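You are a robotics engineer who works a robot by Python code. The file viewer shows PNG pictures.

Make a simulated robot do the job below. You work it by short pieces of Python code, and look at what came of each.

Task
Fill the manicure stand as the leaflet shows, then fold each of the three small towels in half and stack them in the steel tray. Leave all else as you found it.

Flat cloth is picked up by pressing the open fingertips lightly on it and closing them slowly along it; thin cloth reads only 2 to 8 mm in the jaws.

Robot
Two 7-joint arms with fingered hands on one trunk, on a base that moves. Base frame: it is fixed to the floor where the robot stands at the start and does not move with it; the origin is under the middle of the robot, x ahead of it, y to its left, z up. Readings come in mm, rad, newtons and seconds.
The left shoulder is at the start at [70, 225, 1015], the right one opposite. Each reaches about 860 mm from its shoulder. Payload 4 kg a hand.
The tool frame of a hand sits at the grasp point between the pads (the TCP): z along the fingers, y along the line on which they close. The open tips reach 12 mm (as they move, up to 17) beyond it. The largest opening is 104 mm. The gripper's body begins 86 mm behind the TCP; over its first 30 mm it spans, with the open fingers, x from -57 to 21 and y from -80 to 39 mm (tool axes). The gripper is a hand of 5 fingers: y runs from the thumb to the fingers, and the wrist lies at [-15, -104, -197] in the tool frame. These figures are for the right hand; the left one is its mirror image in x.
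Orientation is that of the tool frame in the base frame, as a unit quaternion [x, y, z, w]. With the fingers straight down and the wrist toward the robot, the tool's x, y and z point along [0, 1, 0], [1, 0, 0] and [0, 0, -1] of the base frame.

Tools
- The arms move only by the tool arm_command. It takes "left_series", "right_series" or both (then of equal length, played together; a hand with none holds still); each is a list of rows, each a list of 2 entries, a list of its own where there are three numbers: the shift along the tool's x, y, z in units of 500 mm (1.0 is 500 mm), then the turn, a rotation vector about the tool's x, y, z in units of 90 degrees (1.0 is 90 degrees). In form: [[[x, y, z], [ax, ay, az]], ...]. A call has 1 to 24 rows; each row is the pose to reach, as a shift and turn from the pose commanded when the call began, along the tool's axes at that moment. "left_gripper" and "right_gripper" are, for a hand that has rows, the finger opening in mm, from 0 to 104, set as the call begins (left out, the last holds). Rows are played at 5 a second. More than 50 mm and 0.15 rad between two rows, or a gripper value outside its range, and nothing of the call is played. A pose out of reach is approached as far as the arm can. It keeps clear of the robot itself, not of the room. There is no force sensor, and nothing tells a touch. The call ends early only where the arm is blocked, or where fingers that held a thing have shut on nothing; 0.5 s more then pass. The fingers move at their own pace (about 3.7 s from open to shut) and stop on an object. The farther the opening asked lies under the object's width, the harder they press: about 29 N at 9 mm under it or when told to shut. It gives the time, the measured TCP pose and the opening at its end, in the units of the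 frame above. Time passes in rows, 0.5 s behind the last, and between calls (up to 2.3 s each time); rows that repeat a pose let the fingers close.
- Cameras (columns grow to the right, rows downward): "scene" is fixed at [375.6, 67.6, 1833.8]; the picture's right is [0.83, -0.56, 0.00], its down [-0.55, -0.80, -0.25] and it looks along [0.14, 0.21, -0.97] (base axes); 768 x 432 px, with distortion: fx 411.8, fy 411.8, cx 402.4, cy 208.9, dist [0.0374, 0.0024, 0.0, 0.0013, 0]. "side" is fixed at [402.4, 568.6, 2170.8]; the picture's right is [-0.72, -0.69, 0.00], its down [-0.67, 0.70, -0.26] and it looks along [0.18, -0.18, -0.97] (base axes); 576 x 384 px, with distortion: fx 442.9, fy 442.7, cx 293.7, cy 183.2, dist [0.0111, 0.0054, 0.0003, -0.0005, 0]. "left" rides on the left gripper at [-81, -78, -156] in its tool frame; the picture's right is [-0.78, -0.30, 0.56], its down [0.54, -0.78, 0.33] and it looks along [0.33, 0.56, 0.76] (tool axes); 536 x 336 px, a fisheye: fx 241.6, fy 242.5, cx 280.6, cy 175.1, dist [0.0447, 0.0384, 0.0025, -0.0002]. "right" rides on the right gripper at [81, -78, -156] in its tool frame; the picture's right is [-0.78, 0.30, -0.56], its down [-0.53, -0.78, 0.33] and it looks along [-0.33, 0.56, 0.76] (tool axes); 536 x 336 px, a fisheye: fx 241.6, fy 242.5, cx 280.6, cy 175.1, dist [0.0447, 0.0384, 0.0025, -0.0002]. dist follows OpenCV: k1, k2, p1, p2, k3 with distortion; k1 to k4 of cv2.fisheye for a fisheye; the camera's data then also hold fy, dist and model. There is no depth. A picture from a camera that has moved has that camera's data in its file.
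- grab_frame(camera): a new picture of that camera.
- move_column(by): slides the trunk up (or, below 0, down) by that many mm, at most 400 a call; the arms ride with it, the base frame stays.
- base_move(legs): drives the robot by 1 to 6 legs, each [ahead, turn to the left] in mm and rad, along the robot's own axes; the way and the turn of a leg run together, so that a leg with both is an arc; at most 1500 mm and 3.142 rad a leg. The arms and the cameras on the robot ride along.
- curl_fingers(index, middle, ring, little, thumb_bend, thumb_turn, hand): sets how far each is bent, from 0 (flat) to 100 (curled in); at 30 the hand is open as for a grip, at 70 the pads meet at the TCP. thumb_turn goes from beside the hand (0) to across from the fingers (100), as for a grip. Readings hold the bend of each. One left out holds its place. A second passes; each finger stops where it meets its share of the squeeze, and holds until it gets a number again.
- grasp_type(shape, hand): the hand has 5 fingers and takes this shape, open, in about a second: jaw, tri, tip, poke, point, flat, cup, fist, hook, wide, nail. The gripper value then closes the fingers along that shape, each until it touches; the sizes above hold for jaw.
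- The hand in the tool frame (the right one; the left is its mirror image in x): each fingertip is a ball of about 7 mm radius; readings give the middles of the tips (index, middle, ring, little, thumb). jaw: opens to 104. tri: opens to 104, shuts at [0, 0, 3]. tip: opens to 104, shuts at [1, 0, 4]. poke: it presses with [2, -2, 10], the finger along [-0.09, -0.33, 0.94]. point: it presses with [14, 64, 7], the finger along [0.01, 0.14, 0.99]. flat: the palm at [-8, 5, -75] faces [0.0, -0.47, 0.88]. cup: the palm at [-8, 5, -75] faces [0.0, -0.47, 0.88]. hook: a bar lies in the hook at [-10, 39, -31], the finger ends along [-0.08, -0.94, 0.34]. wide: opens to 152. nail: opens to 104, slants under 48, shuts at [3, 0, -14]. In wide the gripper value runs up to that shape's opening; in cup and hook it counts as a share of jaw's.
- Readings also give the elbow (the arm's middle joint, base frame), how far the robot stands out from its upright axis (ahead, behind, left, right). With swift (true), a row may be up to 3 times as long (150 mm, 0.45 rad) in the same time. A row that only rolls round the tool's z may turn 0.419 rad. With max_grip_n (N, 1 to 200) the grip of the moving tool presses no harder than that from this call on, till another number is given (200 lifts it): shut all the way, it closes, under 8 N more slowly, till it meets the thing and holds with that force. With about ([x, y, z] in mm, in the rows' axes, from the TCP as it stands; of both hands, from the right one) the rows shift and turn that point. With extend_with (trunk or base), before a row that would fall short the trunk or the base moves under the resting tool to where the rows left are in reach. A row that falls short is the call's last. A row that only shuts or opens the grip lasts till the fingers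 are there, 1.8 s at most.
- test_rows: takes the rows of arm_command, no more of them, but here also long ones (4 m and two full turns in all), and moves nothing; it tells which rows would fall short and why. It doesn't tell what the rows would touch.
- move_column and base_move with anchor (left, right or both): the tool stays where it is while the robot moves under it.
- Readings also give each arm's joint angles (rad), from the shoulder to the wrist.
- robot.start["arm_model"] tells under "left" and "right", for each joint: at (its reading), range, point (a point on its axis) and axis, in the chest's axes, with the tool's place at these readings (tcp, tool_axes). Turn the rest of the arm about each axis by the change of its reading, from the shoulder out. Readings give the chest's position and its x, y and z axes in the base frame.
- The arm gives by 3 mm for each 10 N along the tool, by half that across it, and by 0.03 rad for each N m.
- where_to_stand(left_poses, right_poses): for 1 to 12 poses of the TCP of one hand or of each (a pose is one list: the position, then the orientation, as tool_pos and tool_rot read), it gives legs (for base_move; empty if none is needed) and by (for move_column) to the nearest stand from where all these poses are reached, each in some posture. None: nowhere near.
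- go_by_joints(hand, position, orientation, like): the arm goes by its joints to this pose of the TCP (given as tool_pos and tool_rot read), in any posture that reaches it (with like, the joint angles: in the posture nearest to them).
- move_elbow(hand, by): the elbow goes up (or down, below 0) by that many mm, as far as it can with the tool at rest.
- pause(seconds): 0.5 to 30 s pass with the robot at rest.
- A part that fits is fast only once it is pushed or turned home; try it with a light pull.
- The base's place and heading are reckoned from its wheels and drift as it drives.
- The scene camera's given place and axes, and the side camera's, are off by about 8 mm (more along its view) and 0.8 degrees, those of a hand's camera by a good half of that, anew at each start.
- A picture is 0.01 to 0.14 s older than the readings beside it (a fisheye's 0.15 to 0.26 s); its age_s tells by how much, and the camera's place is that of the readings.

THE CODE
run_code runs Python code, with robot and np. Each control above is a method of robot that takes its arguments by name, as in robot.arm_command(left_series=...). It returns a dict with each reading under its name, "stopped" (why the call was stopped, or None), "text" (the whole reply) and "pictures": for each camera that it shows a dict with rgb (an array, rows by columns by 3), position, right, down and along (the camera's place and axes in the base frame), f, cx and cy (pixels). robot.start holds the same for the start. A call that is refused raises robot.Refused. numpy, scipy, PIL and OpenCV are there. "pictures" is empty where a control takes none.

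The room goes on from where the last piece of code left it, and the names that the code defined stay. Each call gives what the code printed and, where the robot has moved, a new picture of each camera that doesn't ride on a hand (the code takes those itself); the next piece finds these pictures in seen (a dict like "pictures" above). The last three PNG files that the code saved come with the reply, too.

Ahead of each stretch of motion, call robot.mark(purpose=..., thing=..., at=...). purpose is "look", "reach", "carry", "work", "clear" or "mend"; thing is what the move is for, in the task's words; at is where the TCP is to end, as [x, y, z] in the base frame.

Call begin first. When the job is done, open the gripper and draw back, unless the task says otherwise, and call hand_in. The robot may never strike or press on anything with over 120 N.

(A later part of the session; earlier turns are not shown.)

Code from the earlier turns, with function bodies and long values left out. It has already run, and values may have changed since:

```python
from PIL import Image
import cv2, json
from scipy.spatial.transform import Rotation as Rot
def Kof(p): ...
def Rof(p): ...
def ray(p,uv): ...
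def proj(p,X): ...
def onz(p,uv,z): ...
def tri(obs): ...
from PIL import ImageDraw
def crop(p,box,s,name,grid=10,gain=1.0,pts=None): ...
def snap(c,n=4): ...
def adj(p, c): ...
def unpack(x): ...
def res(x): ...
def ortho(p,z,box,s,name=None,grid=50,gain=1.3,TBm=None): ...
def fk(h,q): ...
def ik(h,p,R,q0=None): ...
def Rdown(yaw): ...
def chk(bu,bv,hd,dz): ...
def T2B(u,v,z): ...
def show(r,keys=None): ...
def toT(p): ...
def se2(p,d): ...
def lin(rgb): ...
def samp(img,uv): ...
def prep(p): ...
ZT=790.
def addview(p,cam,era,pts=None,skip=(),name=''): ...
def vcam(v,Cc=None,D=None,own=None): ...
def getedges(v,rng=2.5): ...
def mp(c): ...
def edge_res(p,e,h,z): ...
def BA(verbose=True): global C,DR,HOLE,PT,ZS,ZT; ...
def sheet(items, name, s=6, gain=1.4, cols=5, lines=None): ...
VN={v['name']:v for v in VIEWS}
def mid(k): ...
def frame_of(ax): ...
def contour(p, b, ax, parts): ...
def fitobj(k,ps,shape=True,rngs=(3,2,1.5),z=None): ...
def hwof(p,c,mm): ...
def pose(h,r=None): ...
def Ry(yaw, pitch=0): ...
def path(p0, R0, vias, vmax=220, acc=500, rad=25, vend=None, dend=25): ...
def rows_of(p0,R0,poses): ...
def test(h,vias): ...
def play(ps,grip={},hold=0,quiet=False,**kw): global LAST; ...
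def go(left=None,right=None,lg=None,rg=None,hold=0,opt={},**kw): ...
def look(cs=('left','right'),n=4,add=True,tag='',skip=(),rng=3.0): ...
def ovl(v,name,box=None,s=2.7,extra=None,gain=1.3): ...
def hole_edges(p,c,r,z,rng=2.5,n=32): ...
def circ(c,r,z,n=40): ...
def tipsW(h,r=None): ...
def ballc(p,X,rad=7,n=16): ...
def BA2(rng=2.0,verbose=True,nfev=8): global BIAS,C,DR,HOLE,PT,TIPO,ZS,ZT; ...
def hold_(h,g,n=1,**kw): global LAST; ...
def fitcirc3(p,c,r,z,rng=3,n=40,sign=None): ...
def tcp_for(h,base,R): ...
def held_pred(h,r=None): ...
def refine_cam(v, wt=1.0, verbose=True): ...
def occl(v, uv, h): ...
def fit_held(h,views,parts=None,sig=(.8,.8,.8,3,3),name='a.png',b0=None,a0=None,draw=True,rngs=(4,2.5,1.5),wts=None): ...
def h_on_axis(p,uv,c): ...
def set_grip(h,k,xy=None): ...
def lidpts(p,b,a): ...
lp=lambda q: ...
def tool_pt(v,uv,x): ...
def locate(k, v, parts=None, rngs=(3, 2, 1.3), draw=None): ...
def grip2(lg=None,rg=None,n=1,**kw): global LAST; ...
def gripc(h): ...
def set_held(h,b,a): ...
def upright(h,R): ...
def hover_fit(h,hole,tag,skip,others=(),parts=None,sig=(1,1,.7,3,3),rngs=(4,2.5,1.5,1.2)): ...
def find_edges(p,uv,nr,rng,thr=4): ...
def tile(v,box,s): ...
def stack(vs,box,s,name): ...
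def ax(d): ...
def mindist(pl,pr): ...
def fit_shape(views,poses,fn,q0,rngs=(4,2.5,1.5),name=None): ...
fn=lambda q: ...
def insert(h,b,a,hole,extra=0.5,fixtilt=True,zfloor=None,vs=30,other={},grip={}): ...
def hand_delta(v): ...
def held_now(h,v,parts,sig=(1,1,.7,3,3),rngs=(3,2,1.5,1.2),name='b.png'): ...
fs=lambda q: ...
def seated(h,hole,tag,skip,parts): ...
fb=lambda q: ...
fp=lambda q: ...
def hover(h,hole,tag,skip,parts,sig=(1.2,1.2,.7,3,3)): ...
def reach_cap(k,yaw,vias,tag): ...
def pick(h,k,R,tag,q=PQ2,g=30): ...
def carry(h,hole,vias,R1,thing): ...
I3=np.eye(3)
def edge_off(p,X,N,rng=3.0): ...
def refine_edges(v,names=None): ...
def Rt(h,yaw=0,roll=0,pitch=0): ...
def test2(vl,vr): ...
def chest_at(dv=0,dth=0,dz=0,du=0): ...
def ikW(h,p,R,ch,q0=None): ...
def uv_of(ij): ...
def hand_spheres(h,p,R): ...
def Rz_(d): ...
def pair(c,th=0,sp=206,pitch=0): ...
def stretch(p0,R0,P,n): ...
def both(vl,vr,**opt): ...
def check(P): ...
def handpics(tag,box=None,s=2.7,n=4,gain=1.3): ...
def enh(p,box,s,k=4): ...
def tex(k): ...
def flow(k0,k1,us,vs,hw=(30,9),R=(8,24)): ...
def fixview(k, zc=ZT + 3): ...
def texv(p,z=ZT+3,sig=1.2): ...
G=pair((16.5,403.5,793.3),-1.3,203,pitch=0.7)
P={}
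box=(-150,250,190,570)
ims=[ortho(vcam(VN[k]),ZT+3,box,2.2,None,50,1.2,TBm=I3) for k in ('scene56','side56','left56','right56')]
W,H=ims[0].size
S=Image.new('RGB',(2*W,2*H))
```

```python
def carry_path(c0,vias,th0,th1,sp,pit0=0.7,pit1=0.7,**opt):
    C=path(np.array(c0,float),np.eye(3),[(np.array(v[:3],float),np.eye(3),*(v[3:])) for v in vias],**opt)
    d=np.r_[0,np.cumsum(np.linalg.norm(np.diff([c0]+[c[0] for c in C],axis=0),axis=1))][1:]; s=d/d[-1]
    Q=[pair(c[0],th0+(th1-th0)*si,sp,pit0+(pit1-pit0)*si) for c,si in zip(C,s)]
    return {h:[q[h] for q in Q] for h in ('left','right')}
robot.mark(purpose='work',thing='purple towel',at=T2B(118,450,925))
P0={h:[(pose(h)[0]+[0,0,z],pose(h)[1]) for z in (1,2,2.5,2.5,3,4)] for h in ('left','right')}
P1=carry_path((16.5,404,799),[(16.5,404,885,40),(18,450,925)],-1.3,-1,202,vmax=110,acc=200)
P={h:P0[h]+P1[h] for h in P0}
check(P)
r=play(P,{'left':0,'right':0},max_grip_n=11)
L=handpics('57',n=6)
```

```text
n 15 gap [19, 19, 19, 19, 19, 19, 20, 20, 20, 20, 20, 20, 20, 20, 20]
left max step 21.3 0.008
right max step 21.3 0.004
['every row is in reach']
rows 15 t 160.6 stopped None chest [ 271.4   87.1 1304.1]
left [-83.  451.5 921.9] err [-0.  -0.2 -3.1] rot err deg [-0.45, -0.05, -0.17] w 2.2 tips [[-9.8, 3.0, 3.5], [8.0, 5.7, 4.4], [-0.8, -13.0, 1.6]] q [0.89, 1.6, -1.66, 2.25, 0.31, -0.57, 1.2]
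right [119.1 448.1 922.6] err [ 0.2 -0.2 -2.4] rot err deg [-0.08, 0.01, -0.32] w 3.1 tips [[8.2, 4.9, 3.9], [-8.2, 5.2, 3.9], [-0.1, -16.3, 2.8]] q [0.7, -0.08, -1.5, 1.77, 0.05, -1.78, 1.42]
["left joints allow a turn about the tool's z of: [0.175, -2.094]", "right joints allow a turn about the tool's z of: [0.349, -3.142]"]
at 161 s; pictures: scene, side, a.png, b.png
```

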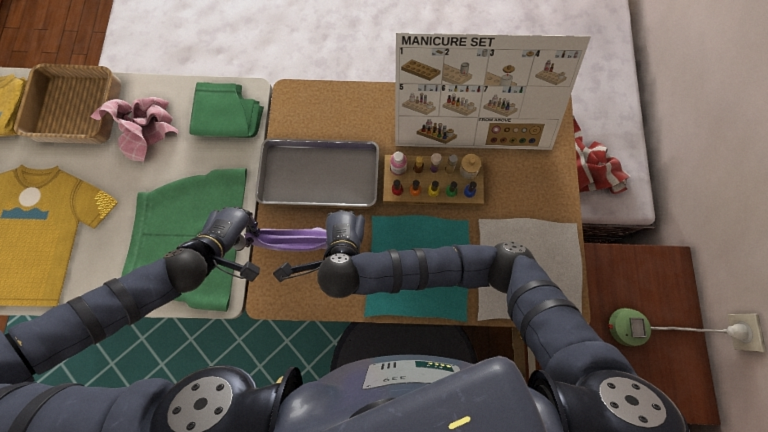

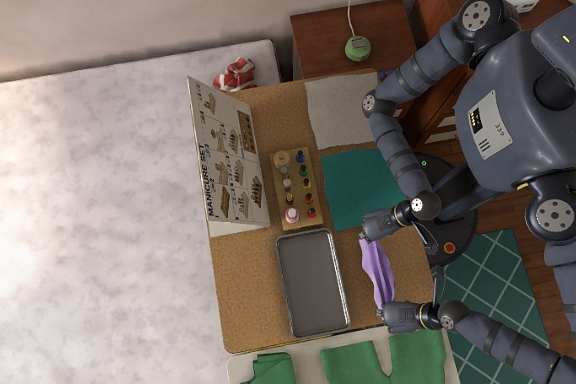

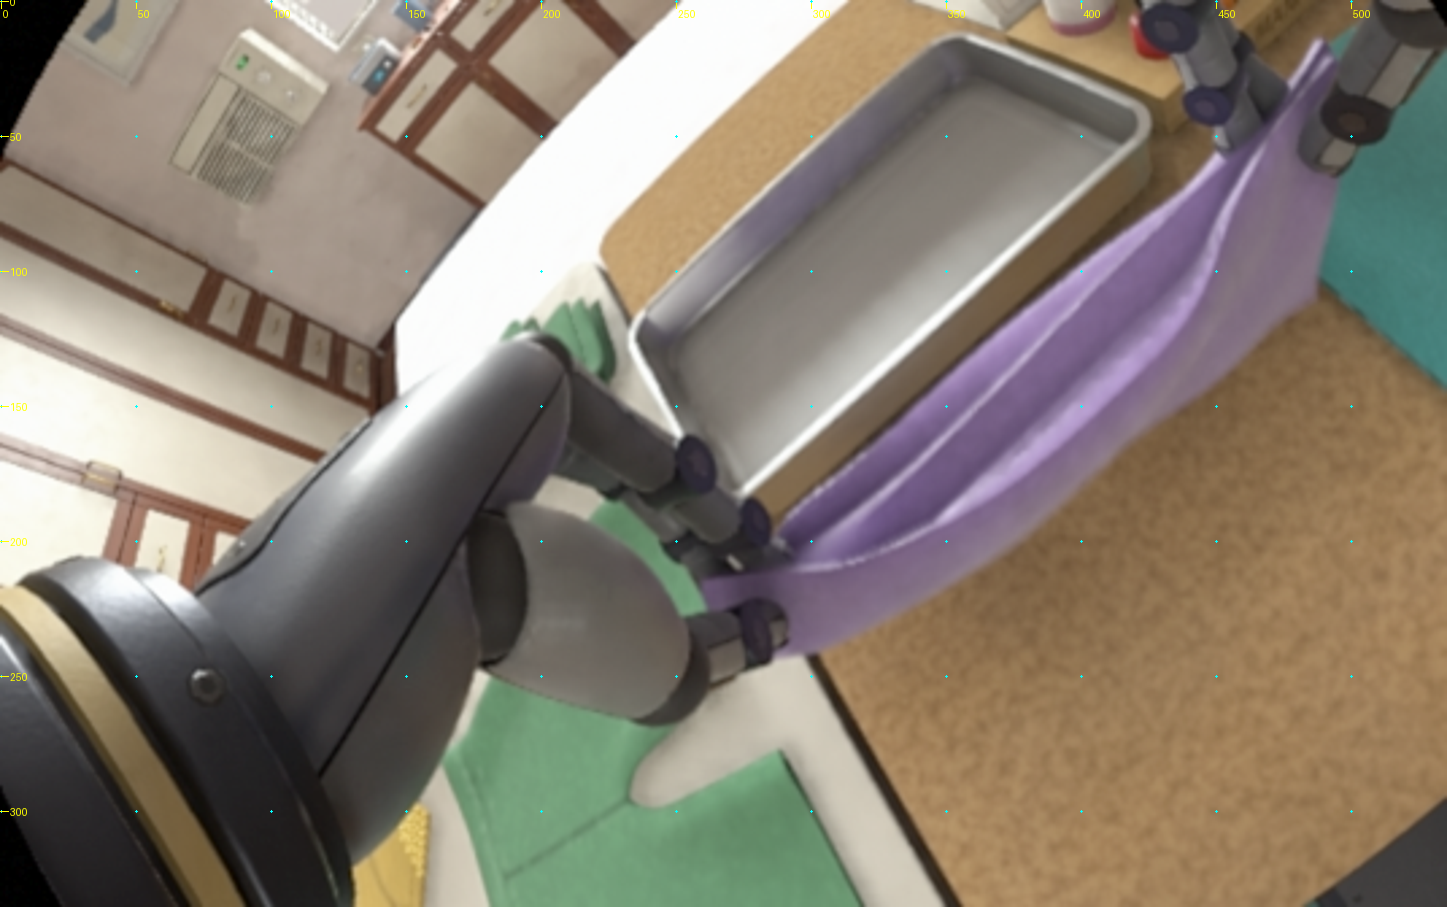

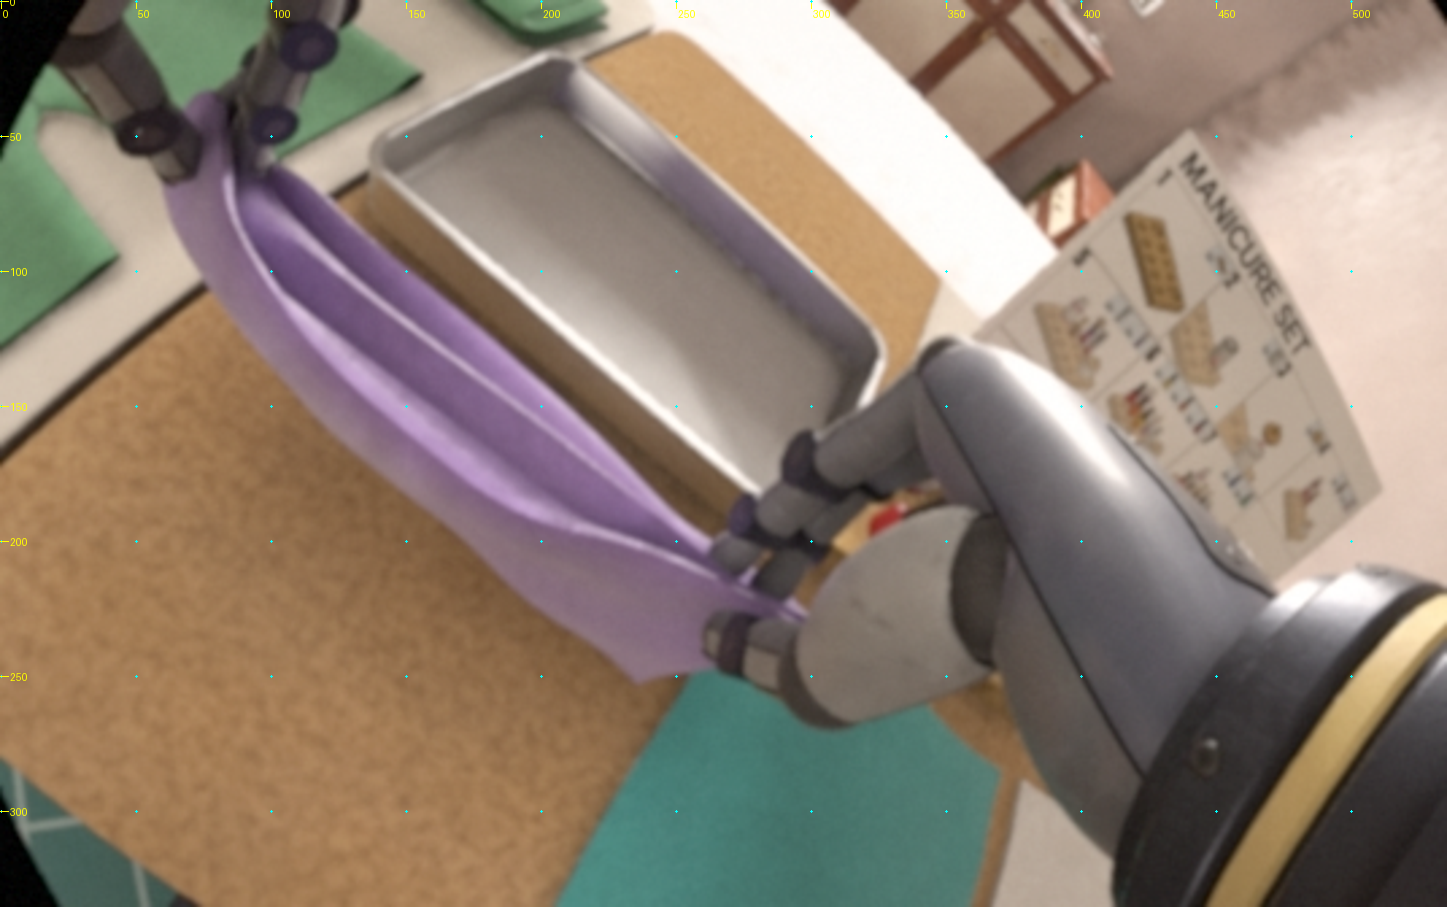

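```python
L2=look(['scene','side'],n=6,add=False,tag='57')
ps,pd=vcam(L2['scene']),vcam(L2['side'])
A=crop(ps,(215,205,375,290),6,'/tmp/x.png',grid=20,gain=1.5); B=crop(pd,(340,215,440,335),6,'/tmp/x.png',grid=20,gain=1.5)
S=Image.new('RGB',(1560,720)); S.paste(A,(0,0)); S.paste(B,(960,0)); S.save('/tmp/a.png')
pl,pr=vcam(VN['left57']),vcam(VN['right57'])
print('near right corner',tri([(pl,np.array([1317,297])/2.7-.5),(pr,np.array([637,683])/2.7-.5)]))
P=carry_path((18,450,922),[(18,446,868,25),(17,378,812,20),(17,362,794)],-1,-1,202,vmax=110,acc=250,vend=30,dend=10)
check(P)
for q in P['right']: print(q[0])
```

```text
near right corner (array([136. , 434. , 826.3]), [array([0.2, 0.1]), array([ 0.1, -0.2])])
n 11 gap [20, 20, 20, 20, 20, 20, 20, 20, 20, 20, 20]
left max step 20.5 0.008
right max step 20.5 0.006
['every row is in reach']
[119.  447.8 915.8]
[119.  446.7 901. ]
[119.  444.  880.8]
[118.8 434.9 862.5]
[118.6 420.3 848.3]
[118.4 404.4 835.2]
[118.2 388.6 822.2]
[118.  374.7 809.5]
[118.  367.2 801.7]
[118.  363.4 797.6]
[118.  360.2 794. ]
at 162 s; pictures: scene, side, x.png, a.png
```

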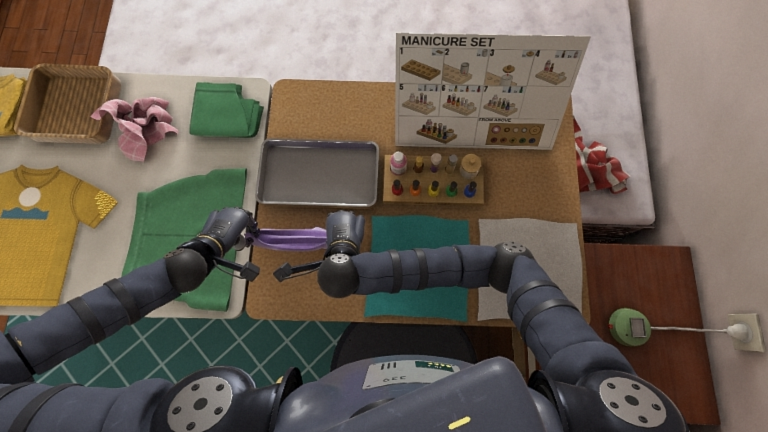

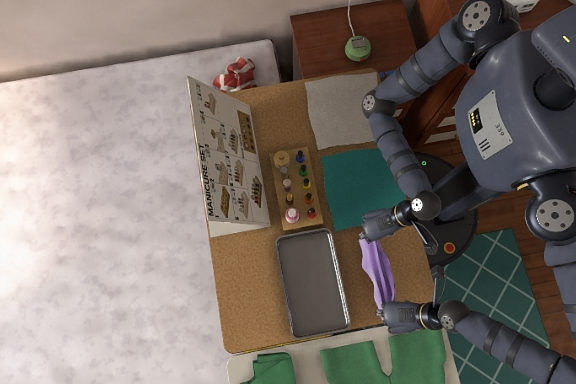

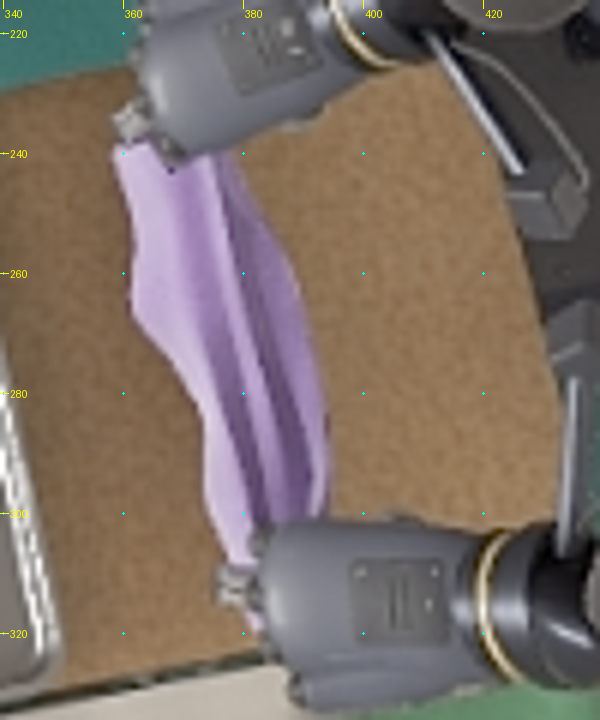

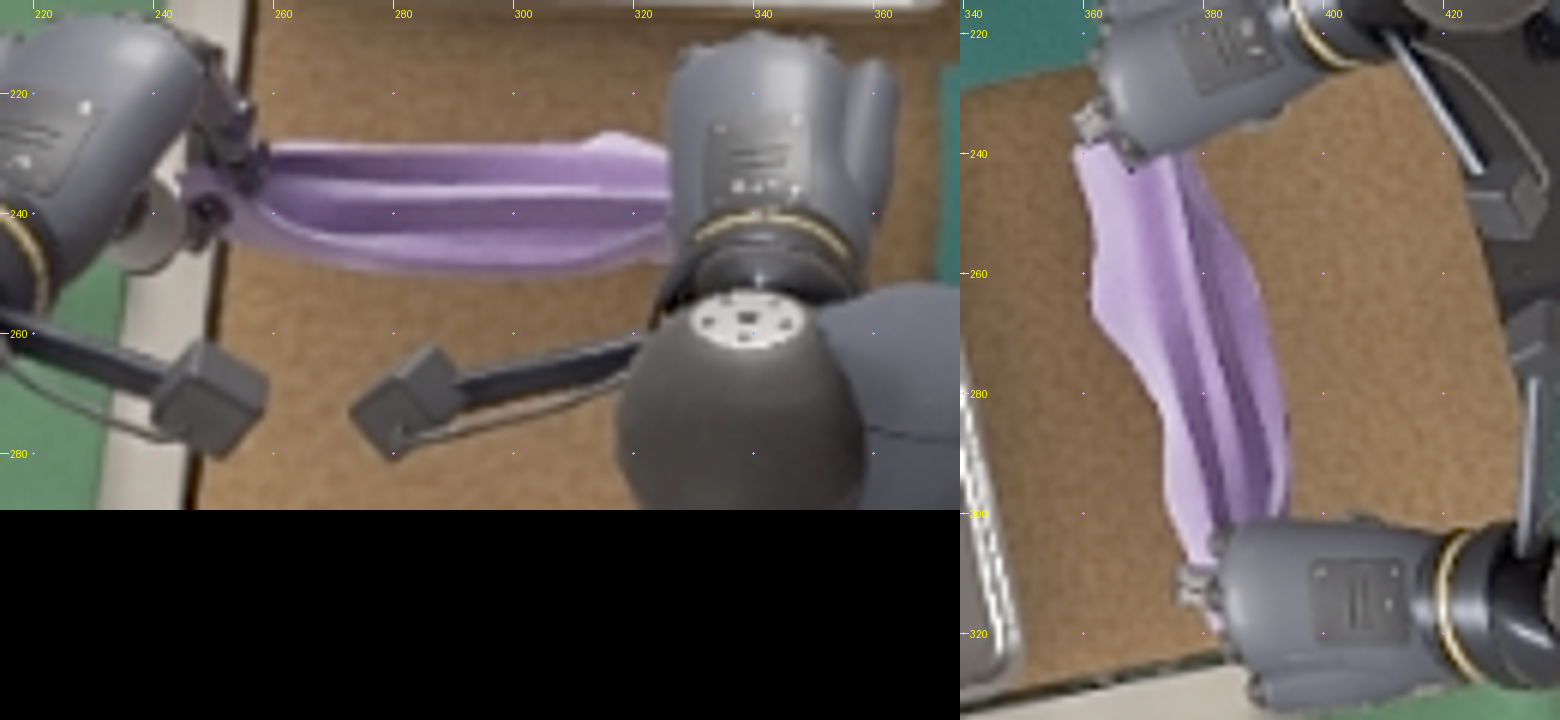

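```python
P=carry_path((18,450,922),[(18,446,880,25),(17,374,809,20),(17,362,794)],-1,-1,202,vmax=110,acc=250,vend=30,dend=10)
robot.mark(purpose='mend',thing='purple towel',at=T2B(118,360,794))
r=play(P)
L=handpics('58',n=6)
```

```text
rows 11 t 164.5 stopped None chest [ 273.3   86.8 1305.1]
left [-83.  366.9 799.1] err [1.  3.1 5.1] rot err deg [0.83, 0.02, -0.17] w 2.8 tips [[-10.4, 3.1, 4.3], [8.0, 5.7, 4.4], [-1.2, -12.1, 1.5]] q [0.54, 1.42, -1.8, 2.05, -0.64, -0.62, 1.98]
right [118.6 362.3 798. ] err [0.7 2.1 4. ] rot err deg [0.34, 0.17, 0.12] w 2.8 tips [[7.9, 4.8, 3.7], [-8.0, 3.9, 3.2], [-0.2, -17.1, 3.7]] q [0.34, -0.05, -1.6, 1.58, -0.32, -1.57, 1.48]
["left joints allow a turn about the tool's z of: [0.524, -2.443]", "right joints allow a turn about the tool's z of: [0.175, -1.745]"]
at 164 s; pictures: scene, side, a.png, b.png
```

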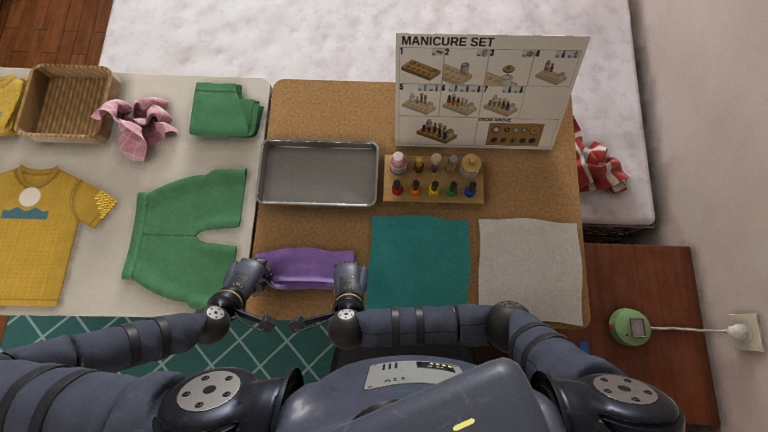

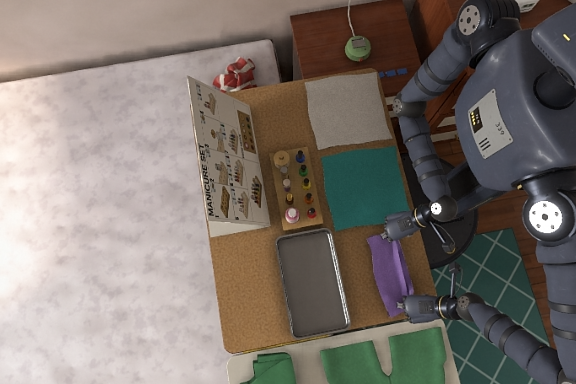

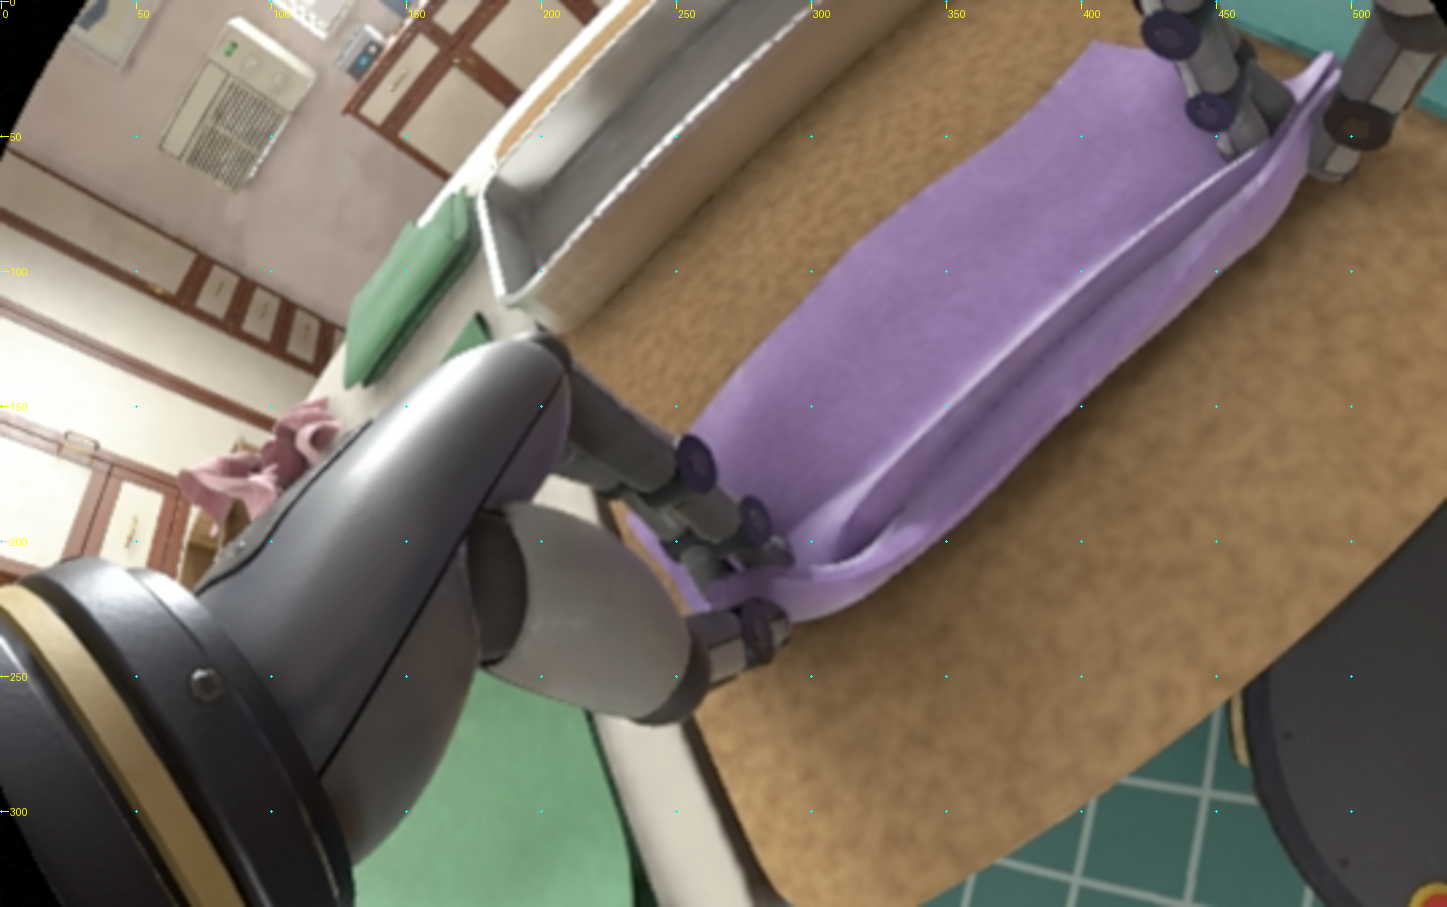

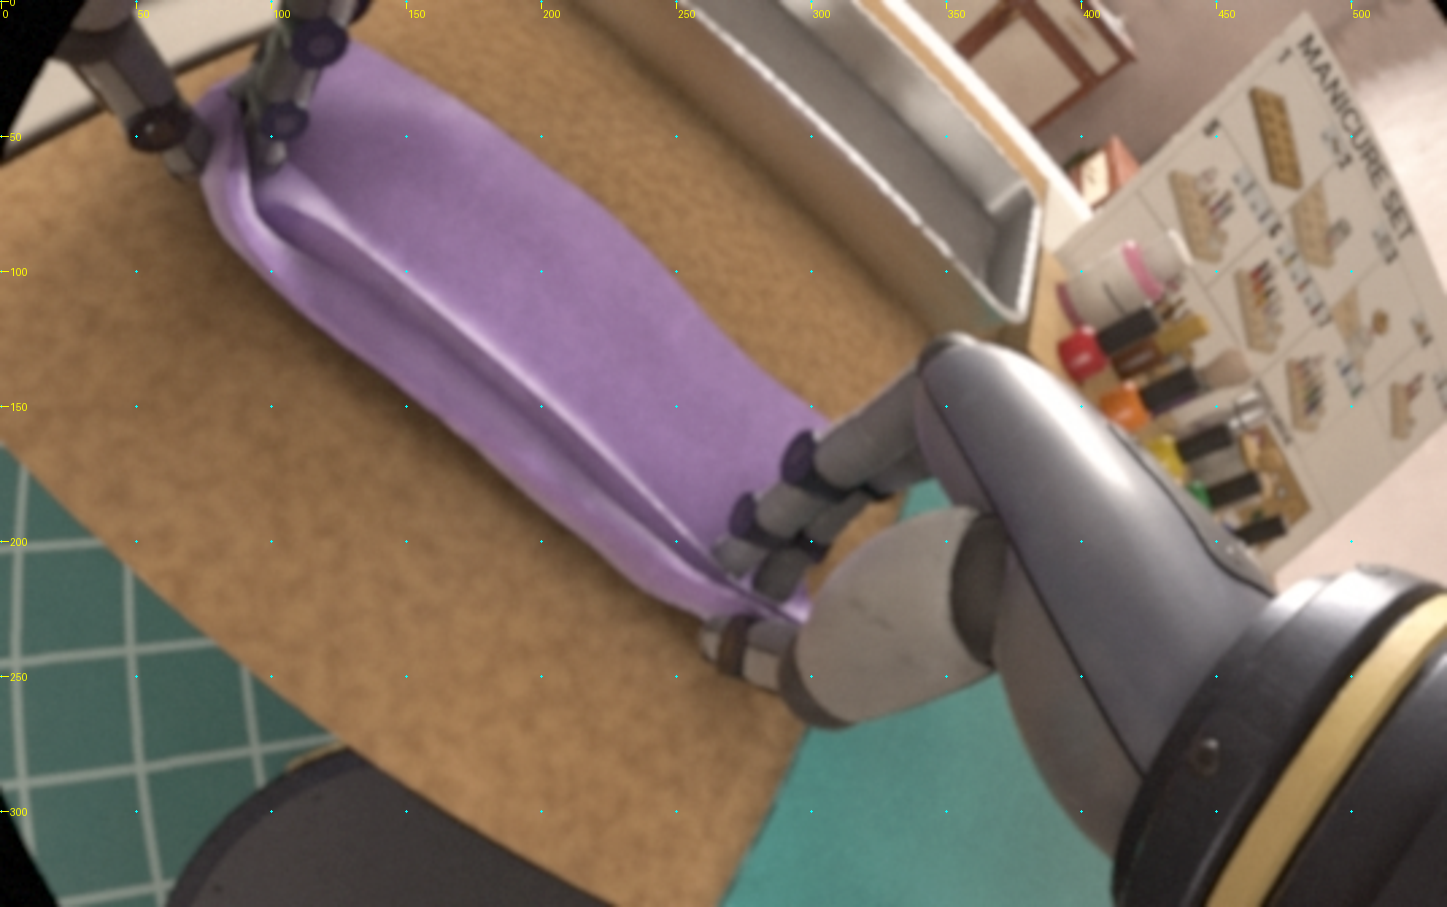

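```python
def toolrows(h,ds,drot=None):
    R=pose(h)[1]
    return [[(R.T@np.array(d,float)/500).tolist(),[0,0,0]] for d in ds]
n=10
ds=[[0,24*(i+1)/n,min(1.8,0.9*(i+1))] for i in range(n)]
robot.mark(purpose='mend',thing='purple towel',at=T2B(118,386,797))
r=robot.arm_command(left_series=toolrows('left',ds),right_series=toolrows('right',ds),left_gripper=60,right_gripper=60); LAST=r; show(r)
print(r['left_fingertips'],r['right_fingertips'])
L=handpics('59',n=6)
def quad(tag,box=(-150,250,190,570),z=None,s=2.2,name='/tmp/c.png'):
    look(['scene','side'],n=6,add=False,tag=tag)
    ims=[ortho(vcam(VN[k+tag]),z or ZT+3,box,s,None,50,1.2,TBm=I3) for k in ('scene','side','left','right')]
    W,H=ims[0].size; S=Image.new('RGB',(2*W,2*H))
    for i,im in enumerate(ims): S.paste(im,((i%2)*W,(i//2)*H))
    S.save(name)
quad('59')
```

```text
t 166.9 stopped None
left [-83.5 388.5 797.6] yaw -9.2 z-axis [0.001, 0.021, -1.0] w 42.8 tri q [0.578, 1.398, -1.775, 2.016, -0.541, -0.581, 1.909]
right [119.9 384.2 797.2] yaw 7.1 z-axis [0.001, 0.02, -1.0] w 58.0 tri q [0.367, -0.049, -1.562, 1.56, -0.293, -1.541, 1.454]
chest [ 272.3   86.3 1304.9] [0.0057, -0.0008, 1.0] [269.9, -84.3, 0.961] [-799.0, 141.0]
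[[-8.6, 29.8, 3.7], [8.0, 31.1, 3.6], [24.6, -6.2, -61.5], [37.4, -7.0, -66.5], [0.7, -25.5, 3.1]] [[8.9, 35.8, 4.2], [-9.1, 34.8, 4.0], [-24.7, -6.4, -55.0], [-37.0, -7.8, -61.5], [0.6, -38.2, 2.6]]
at 167 s; pictures: scene, side, a.png, b.png, c.png
```

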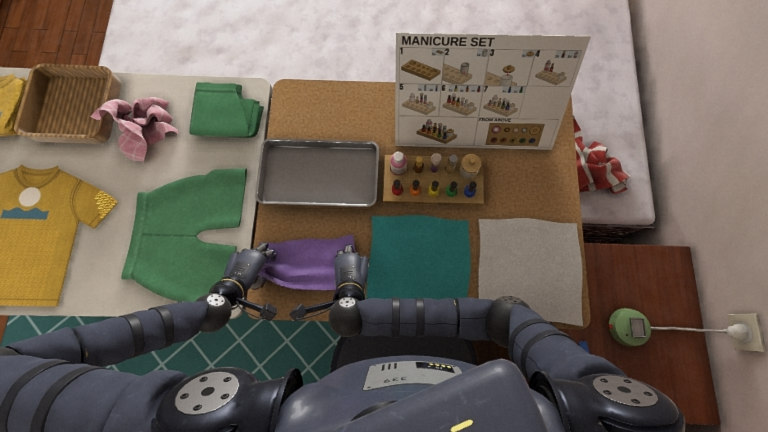

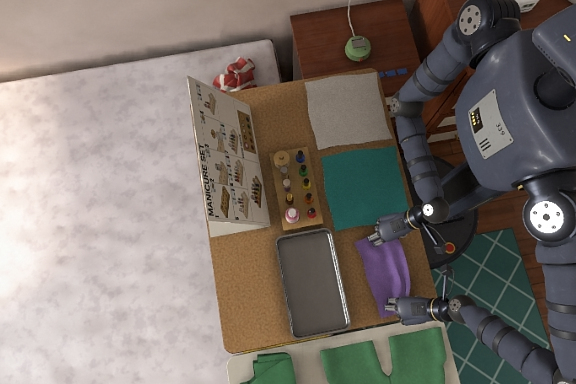

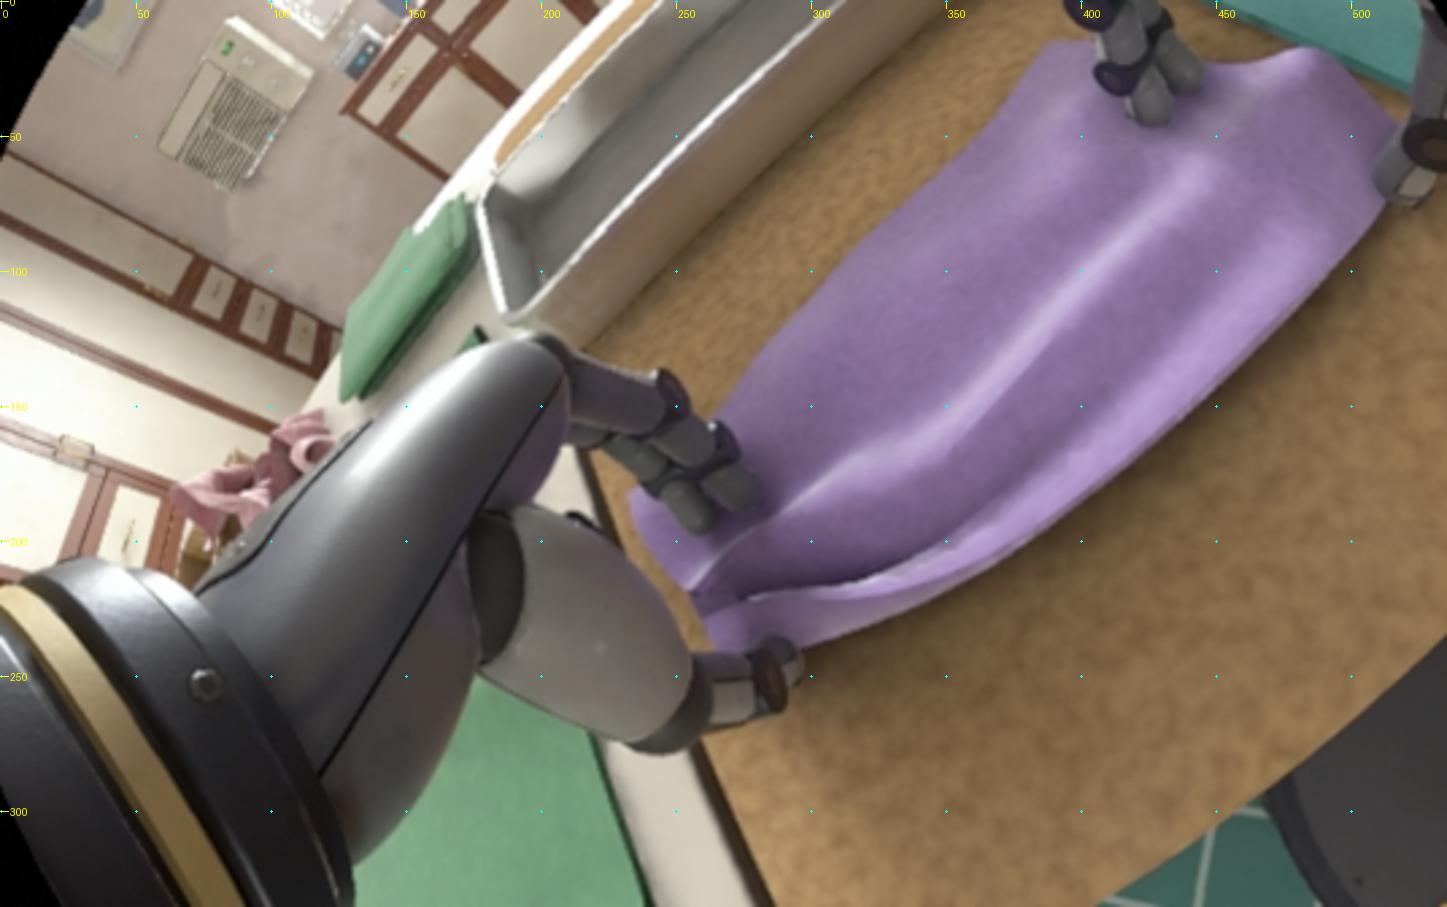

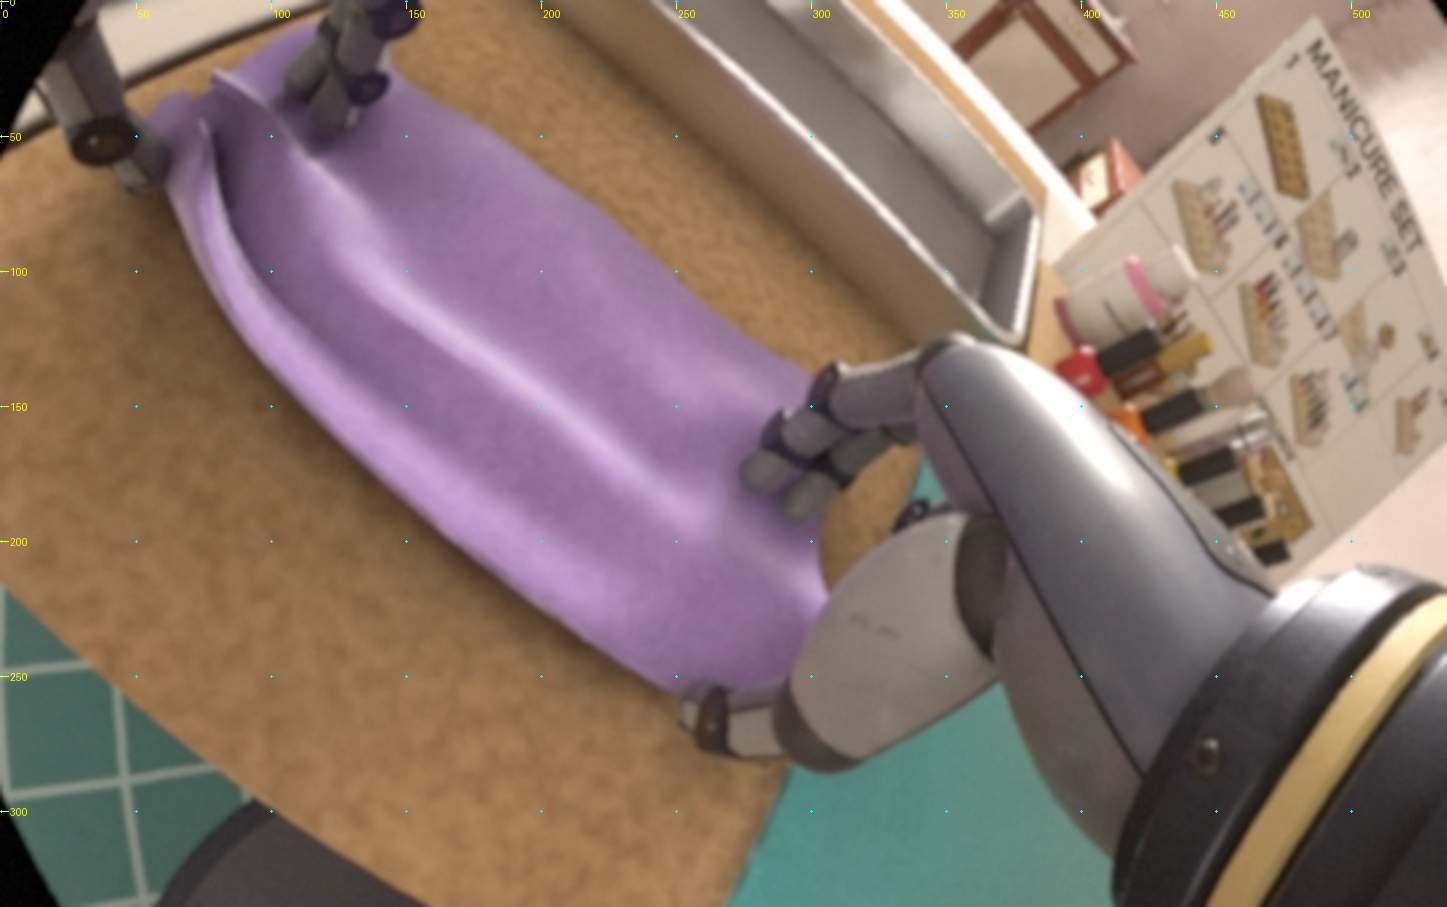

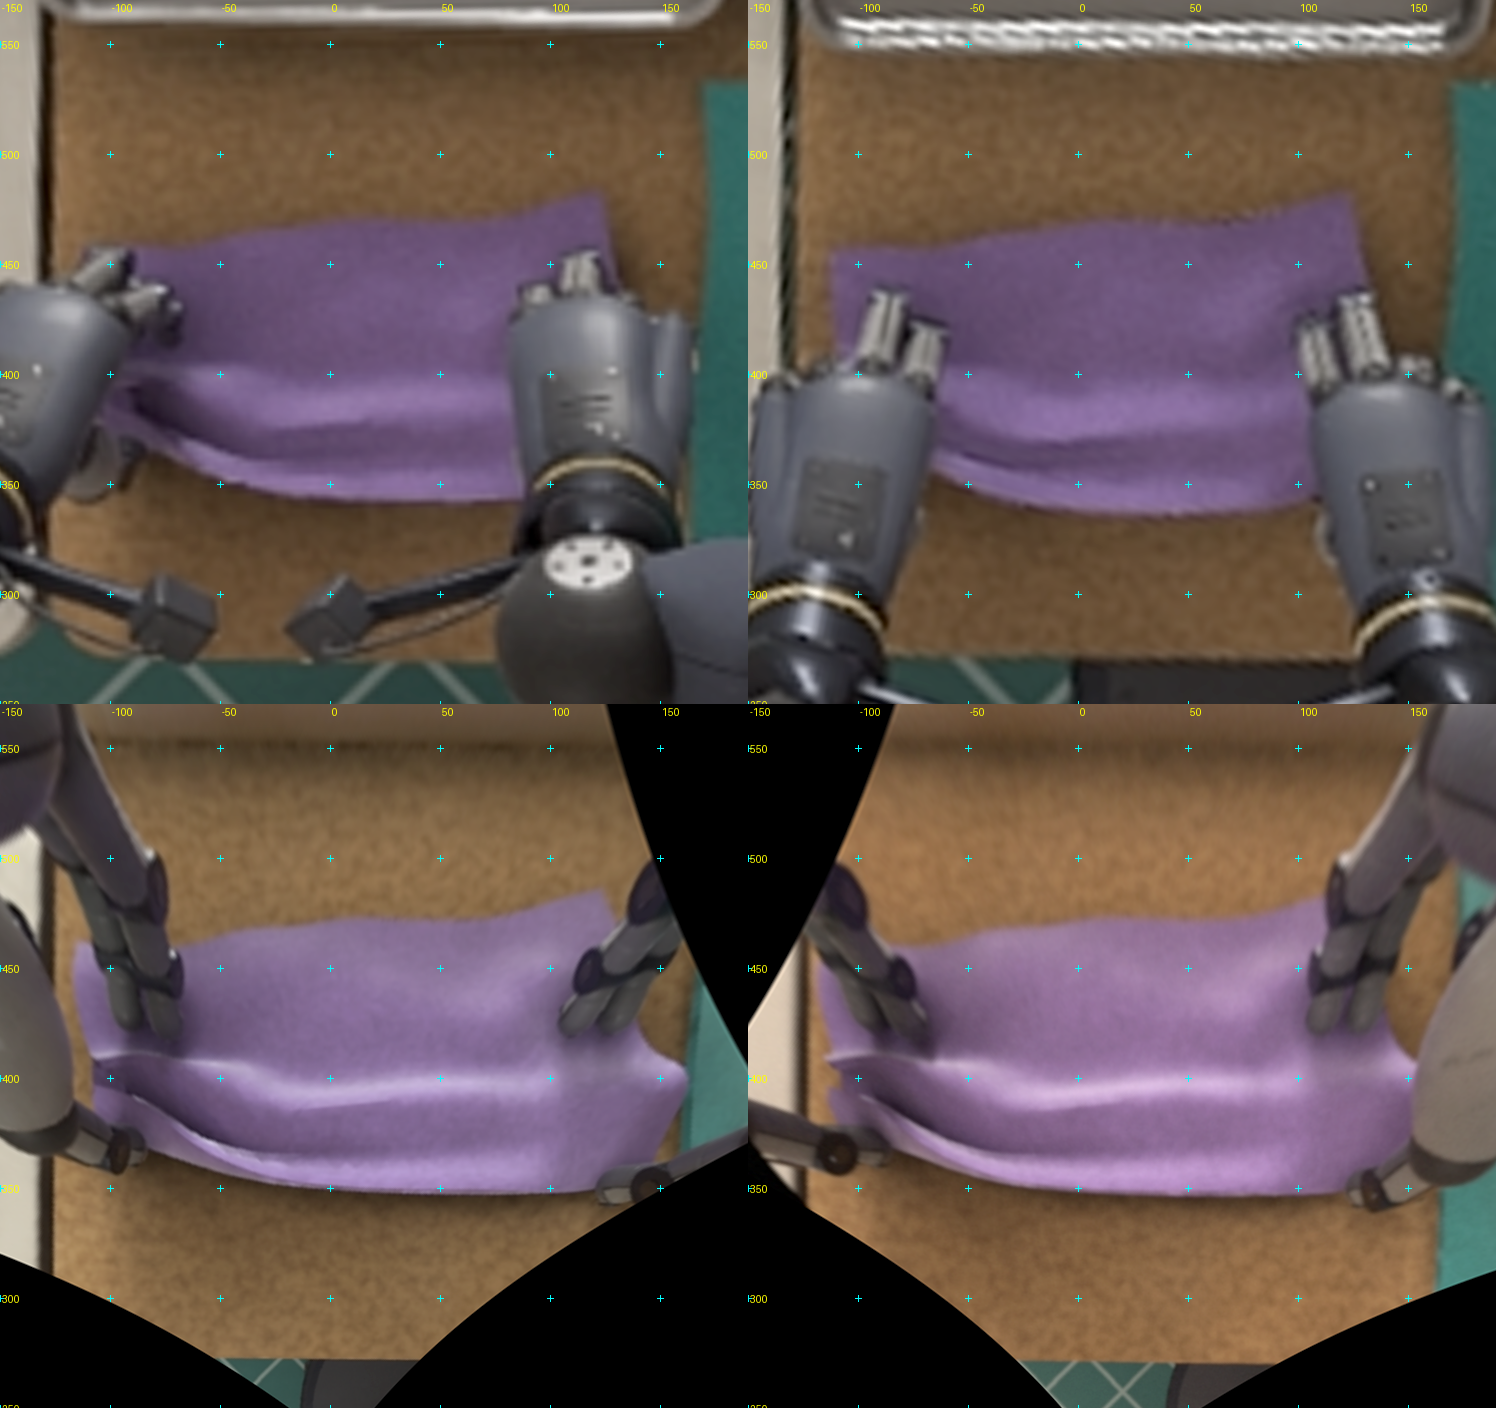

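```python
import matplotlib
def hmap(tag,box,zs=np.arange(776,822,1.0),win=5,s=2,off=None,name='/tmp/a.png',zr=(781,811),cams=('left','right'),rs=2):
    pa,pb=vcam(VN[cams[0]+tag]),dict(vcam(VN[cams[1]+tag]))
    if off is not None: pb['position']=pb['position']+np.array(off)
    def tx(p,z):
        a=ortho(p,z,box,s,None,0,1,TBm=I3).astype(np.float32); g=np.log(a.sum(2)+5)
        g=cv2.GaussianBlur(g,(0,0),.5*s)-cv2.GaussianBlur(g,(0,0),2.2*s); return np.clip(g,-.02,.02)
    Cs=[]
    for z in zs:
        A,B=tx(pa,z),tx(pb,z); f=lambda x:cv2.GaussianBlur(x,(0,0),win*s)
        Cs.append(f(A*B)/np.sqrt(f(A*A)*f(B*B)+1e-12))
    Cs=np.array(Cs); k=Cs.argmax(0).clip(1,len(zs)-2); I,J=np.indices(k.shape); c0,c1,c2=Cs[k-1,I,J],Cs[k,I,J],Cs[k+1,I,J]
    H=zs[k]+(zs[1]-zs[0])*np.clip(.5*(c0-c2)/np.minimum(c0-2*c1+c2,-1e-6),-1,1); H[c1<.5]=np.nan
    if name:
        col=cv2.applyColorMap(np.clip((np.nan_to_num(H,nan=0)-zr[0])/(zr[1]-zr[0])*255,0,255).astype(np.uint8),cv2.COLORMAP_TURBO)[...,::-1].copy(); col[np.isnan(H)]=0
        im=Image.fromarray(col).resize((col.shape[1]*rs,col.shape[0]*rs)); d=ImageDraw.Draw(im); S_=s*rs
        for u in range(-(-box[0]//50)*50,box[2],50):
            d.text(((u-box[0])*S_+2,2),str(u),fill='white')
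            for v in range(-(-box[1]//50)*50,box[3],50): x,y=(u-box[0])*S_,(box[3]-v)*S_; d.line([x-3,y,x+3,y],fill='white'); d.line([x,y-3,x,y+3],fill='white')
        for v in range(-(-box[1]//50)*50,box[3],50): d.text((2,(box[3]-v)*S_-5),str(v),fill='white')
        im.save(name)
    return (lambda u,v:float(np.nanmedian(H[int((box[3]-v)*s)-2:int((box[3]-v)*s)+3,int((u-box[0])*s)-2:int((u-box[0])*s)+3]))),H,c1
L=handpics('59',n=14)
bx=(-130,290,170,530)
f,H,c1=hmap('59',bx,zs=np.arange(770,822,1.),zr=(774,810))
import warnings; warnings.simplefilter('ignore')
for u in (-55,-25,0,25,50,75,95):
    print(u,' '.join(f'{f(u,v):.0f}' if np.isfinite(f(u,v)) else ' - ' for v in range(310,520,10)))
print(list(range(310,520,10)))
```

```text
Traceback (most recent call last):
  File "code113", line 1, in <module>
    import matplotlib
ModuleNotFoundError: No module named 'matplotlib'
at 167 s; pictures: none, as the robot has not moved
```

```python
def hmap(tag,box,zs=np.arange(776,822,1.0),win=5,s=2,off=None,name='/tmp/a.png',zr=(781,811),cams=('left','right'),rs=2):
    pa,pb=vcam(VN[cams[0]+tag]),dict(vcam(VN[cams[1]+tag]))
    if off is not None: pb['position']=pb['position']+np.array(off)
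    def tx(p,z):
        a=ortho(p,z,box,s,None,0,1,TBm=I3).astype(np.float32); g=np.log(a.sum(2)+5)
        g=cv2.GaussianBlur(g,(0,0),.5*s)-cv2.GaussianBlur(g,(0,0),2.2*s); return np.clip(g,-.02,.02)
    Cs=[]
    for z in zs:
        A,B=tx(pa,z),tx(pb,z); f=lambda x:cv2.GaussianBlur(x,(0,0),win*s)
        Cs.append(f(A*B)/np.sqrt(f(A*A)*f(B*B)+1e-12))
    Cs=np.array(Cs); k=Cs.argmax(0).clip(1,len(zs)-2); I,J=np.indices(k.shape); c0,c1,c2=Cs[k-1,I,J],Cs[k,I,J],Cs[k+1,I,J]
    H=zs[k]+(zs[1]-zs[0])*np.clip(.5*(c0-c2)/np.minimum(c0-2*c1+c2,-1e-6),-1,1); H[c1<.5]=np.nan
    if name:
        col=cv2.applyColorMap(np.clip((np.nan_to_num(H,nan=0)-zr[0])/(zr[1]-zr[0])*255,0,255).astype(np.uint8),cv2.COLORMAP_TURBO)[...,::-1].copy(); col[np.isnan(H)]=0
        im=Image.fromarray(col).resize((col.shape[1]*rs,col.shape[0]*rs)); d=ImageDraw.Draw(im); S_=s*rs
        for u in range(-(-box[0]//50)*50,box[2],50):
            d.text(((u-box[0])*S_+2,2),str(u),fill='white')
            for v in range(-(-box[1]//50)*50,box[3],50): x,y=(u-box[0])*S_,(box[3]-v)*S_; d.line([x-3,y,x+3,y],fill='white'); d.line([x,y-3,x,y+3],fill='white')
        for v in range(-(-box[1]//50)*50,box[3],50): d.text((2,(box[3]-v)*S_-5),str(v),fill='white')
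        im.save(name)
    return (lambda u,v:float(np.nanmedian(H[int((box[3]-v)*s)-2:int((box[3]-v)*s)+3,int((u-box[0])*s)-2:int((u-box[0])*s)+3]))),H,c1
L=handpics('59',n=14)
bx=(-130,290,170,530)
f,H,c1=hmap('59',bx,zs=np.arange(770,822,1.),zr=(774,810),name='/tmp/c.png')
import warnings; warnings.simplefilter('ignore')
for u in (-55,-25,0,25,50,75,95):
    print(u,' '.join(f'{f(u,v):.0f}' if np.isfinite(f(u,v)) else ' - ' for v in range(310,520,10)))
print(list(range(310,520,10)))
```

```text
-55 778 778 778 778 778 797 796 799 801 794 781 770 802 787 786 784 779 777 777 777 777
-25 778 778 778 778 798 796 798 801 794 789 788 788 788 789 799 787 780 777 777 777 777
0 778 778 778 811 804 795 770 798 790 773 787 787 788 788 788 786 782 777 777 777 777
25 777 777 777 814 801 783 796 798 795 788 787 788 788 788 786 784 782 779 778 777 776
50 776 776 776 821 799 796 796 799 798 787 788 788 788 787 785 783 782 778 777 776 776
75 776 776 776 817 796 794 794 811 796 789 789 790 790 788 785 783 780 778 776 776 777
95  -  775 775 775 775 772 792 793 792 787 786 786 786 799 789 784 783 780 776 775 776
[310, 320, 330, 340, 350, 360, 370, 380, 390, 400, 410, 420, 430, 440, 450, 460, 470, 480, 490, 500, 510]
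at 167 s; pictures: a.png, b.png, c.png
```

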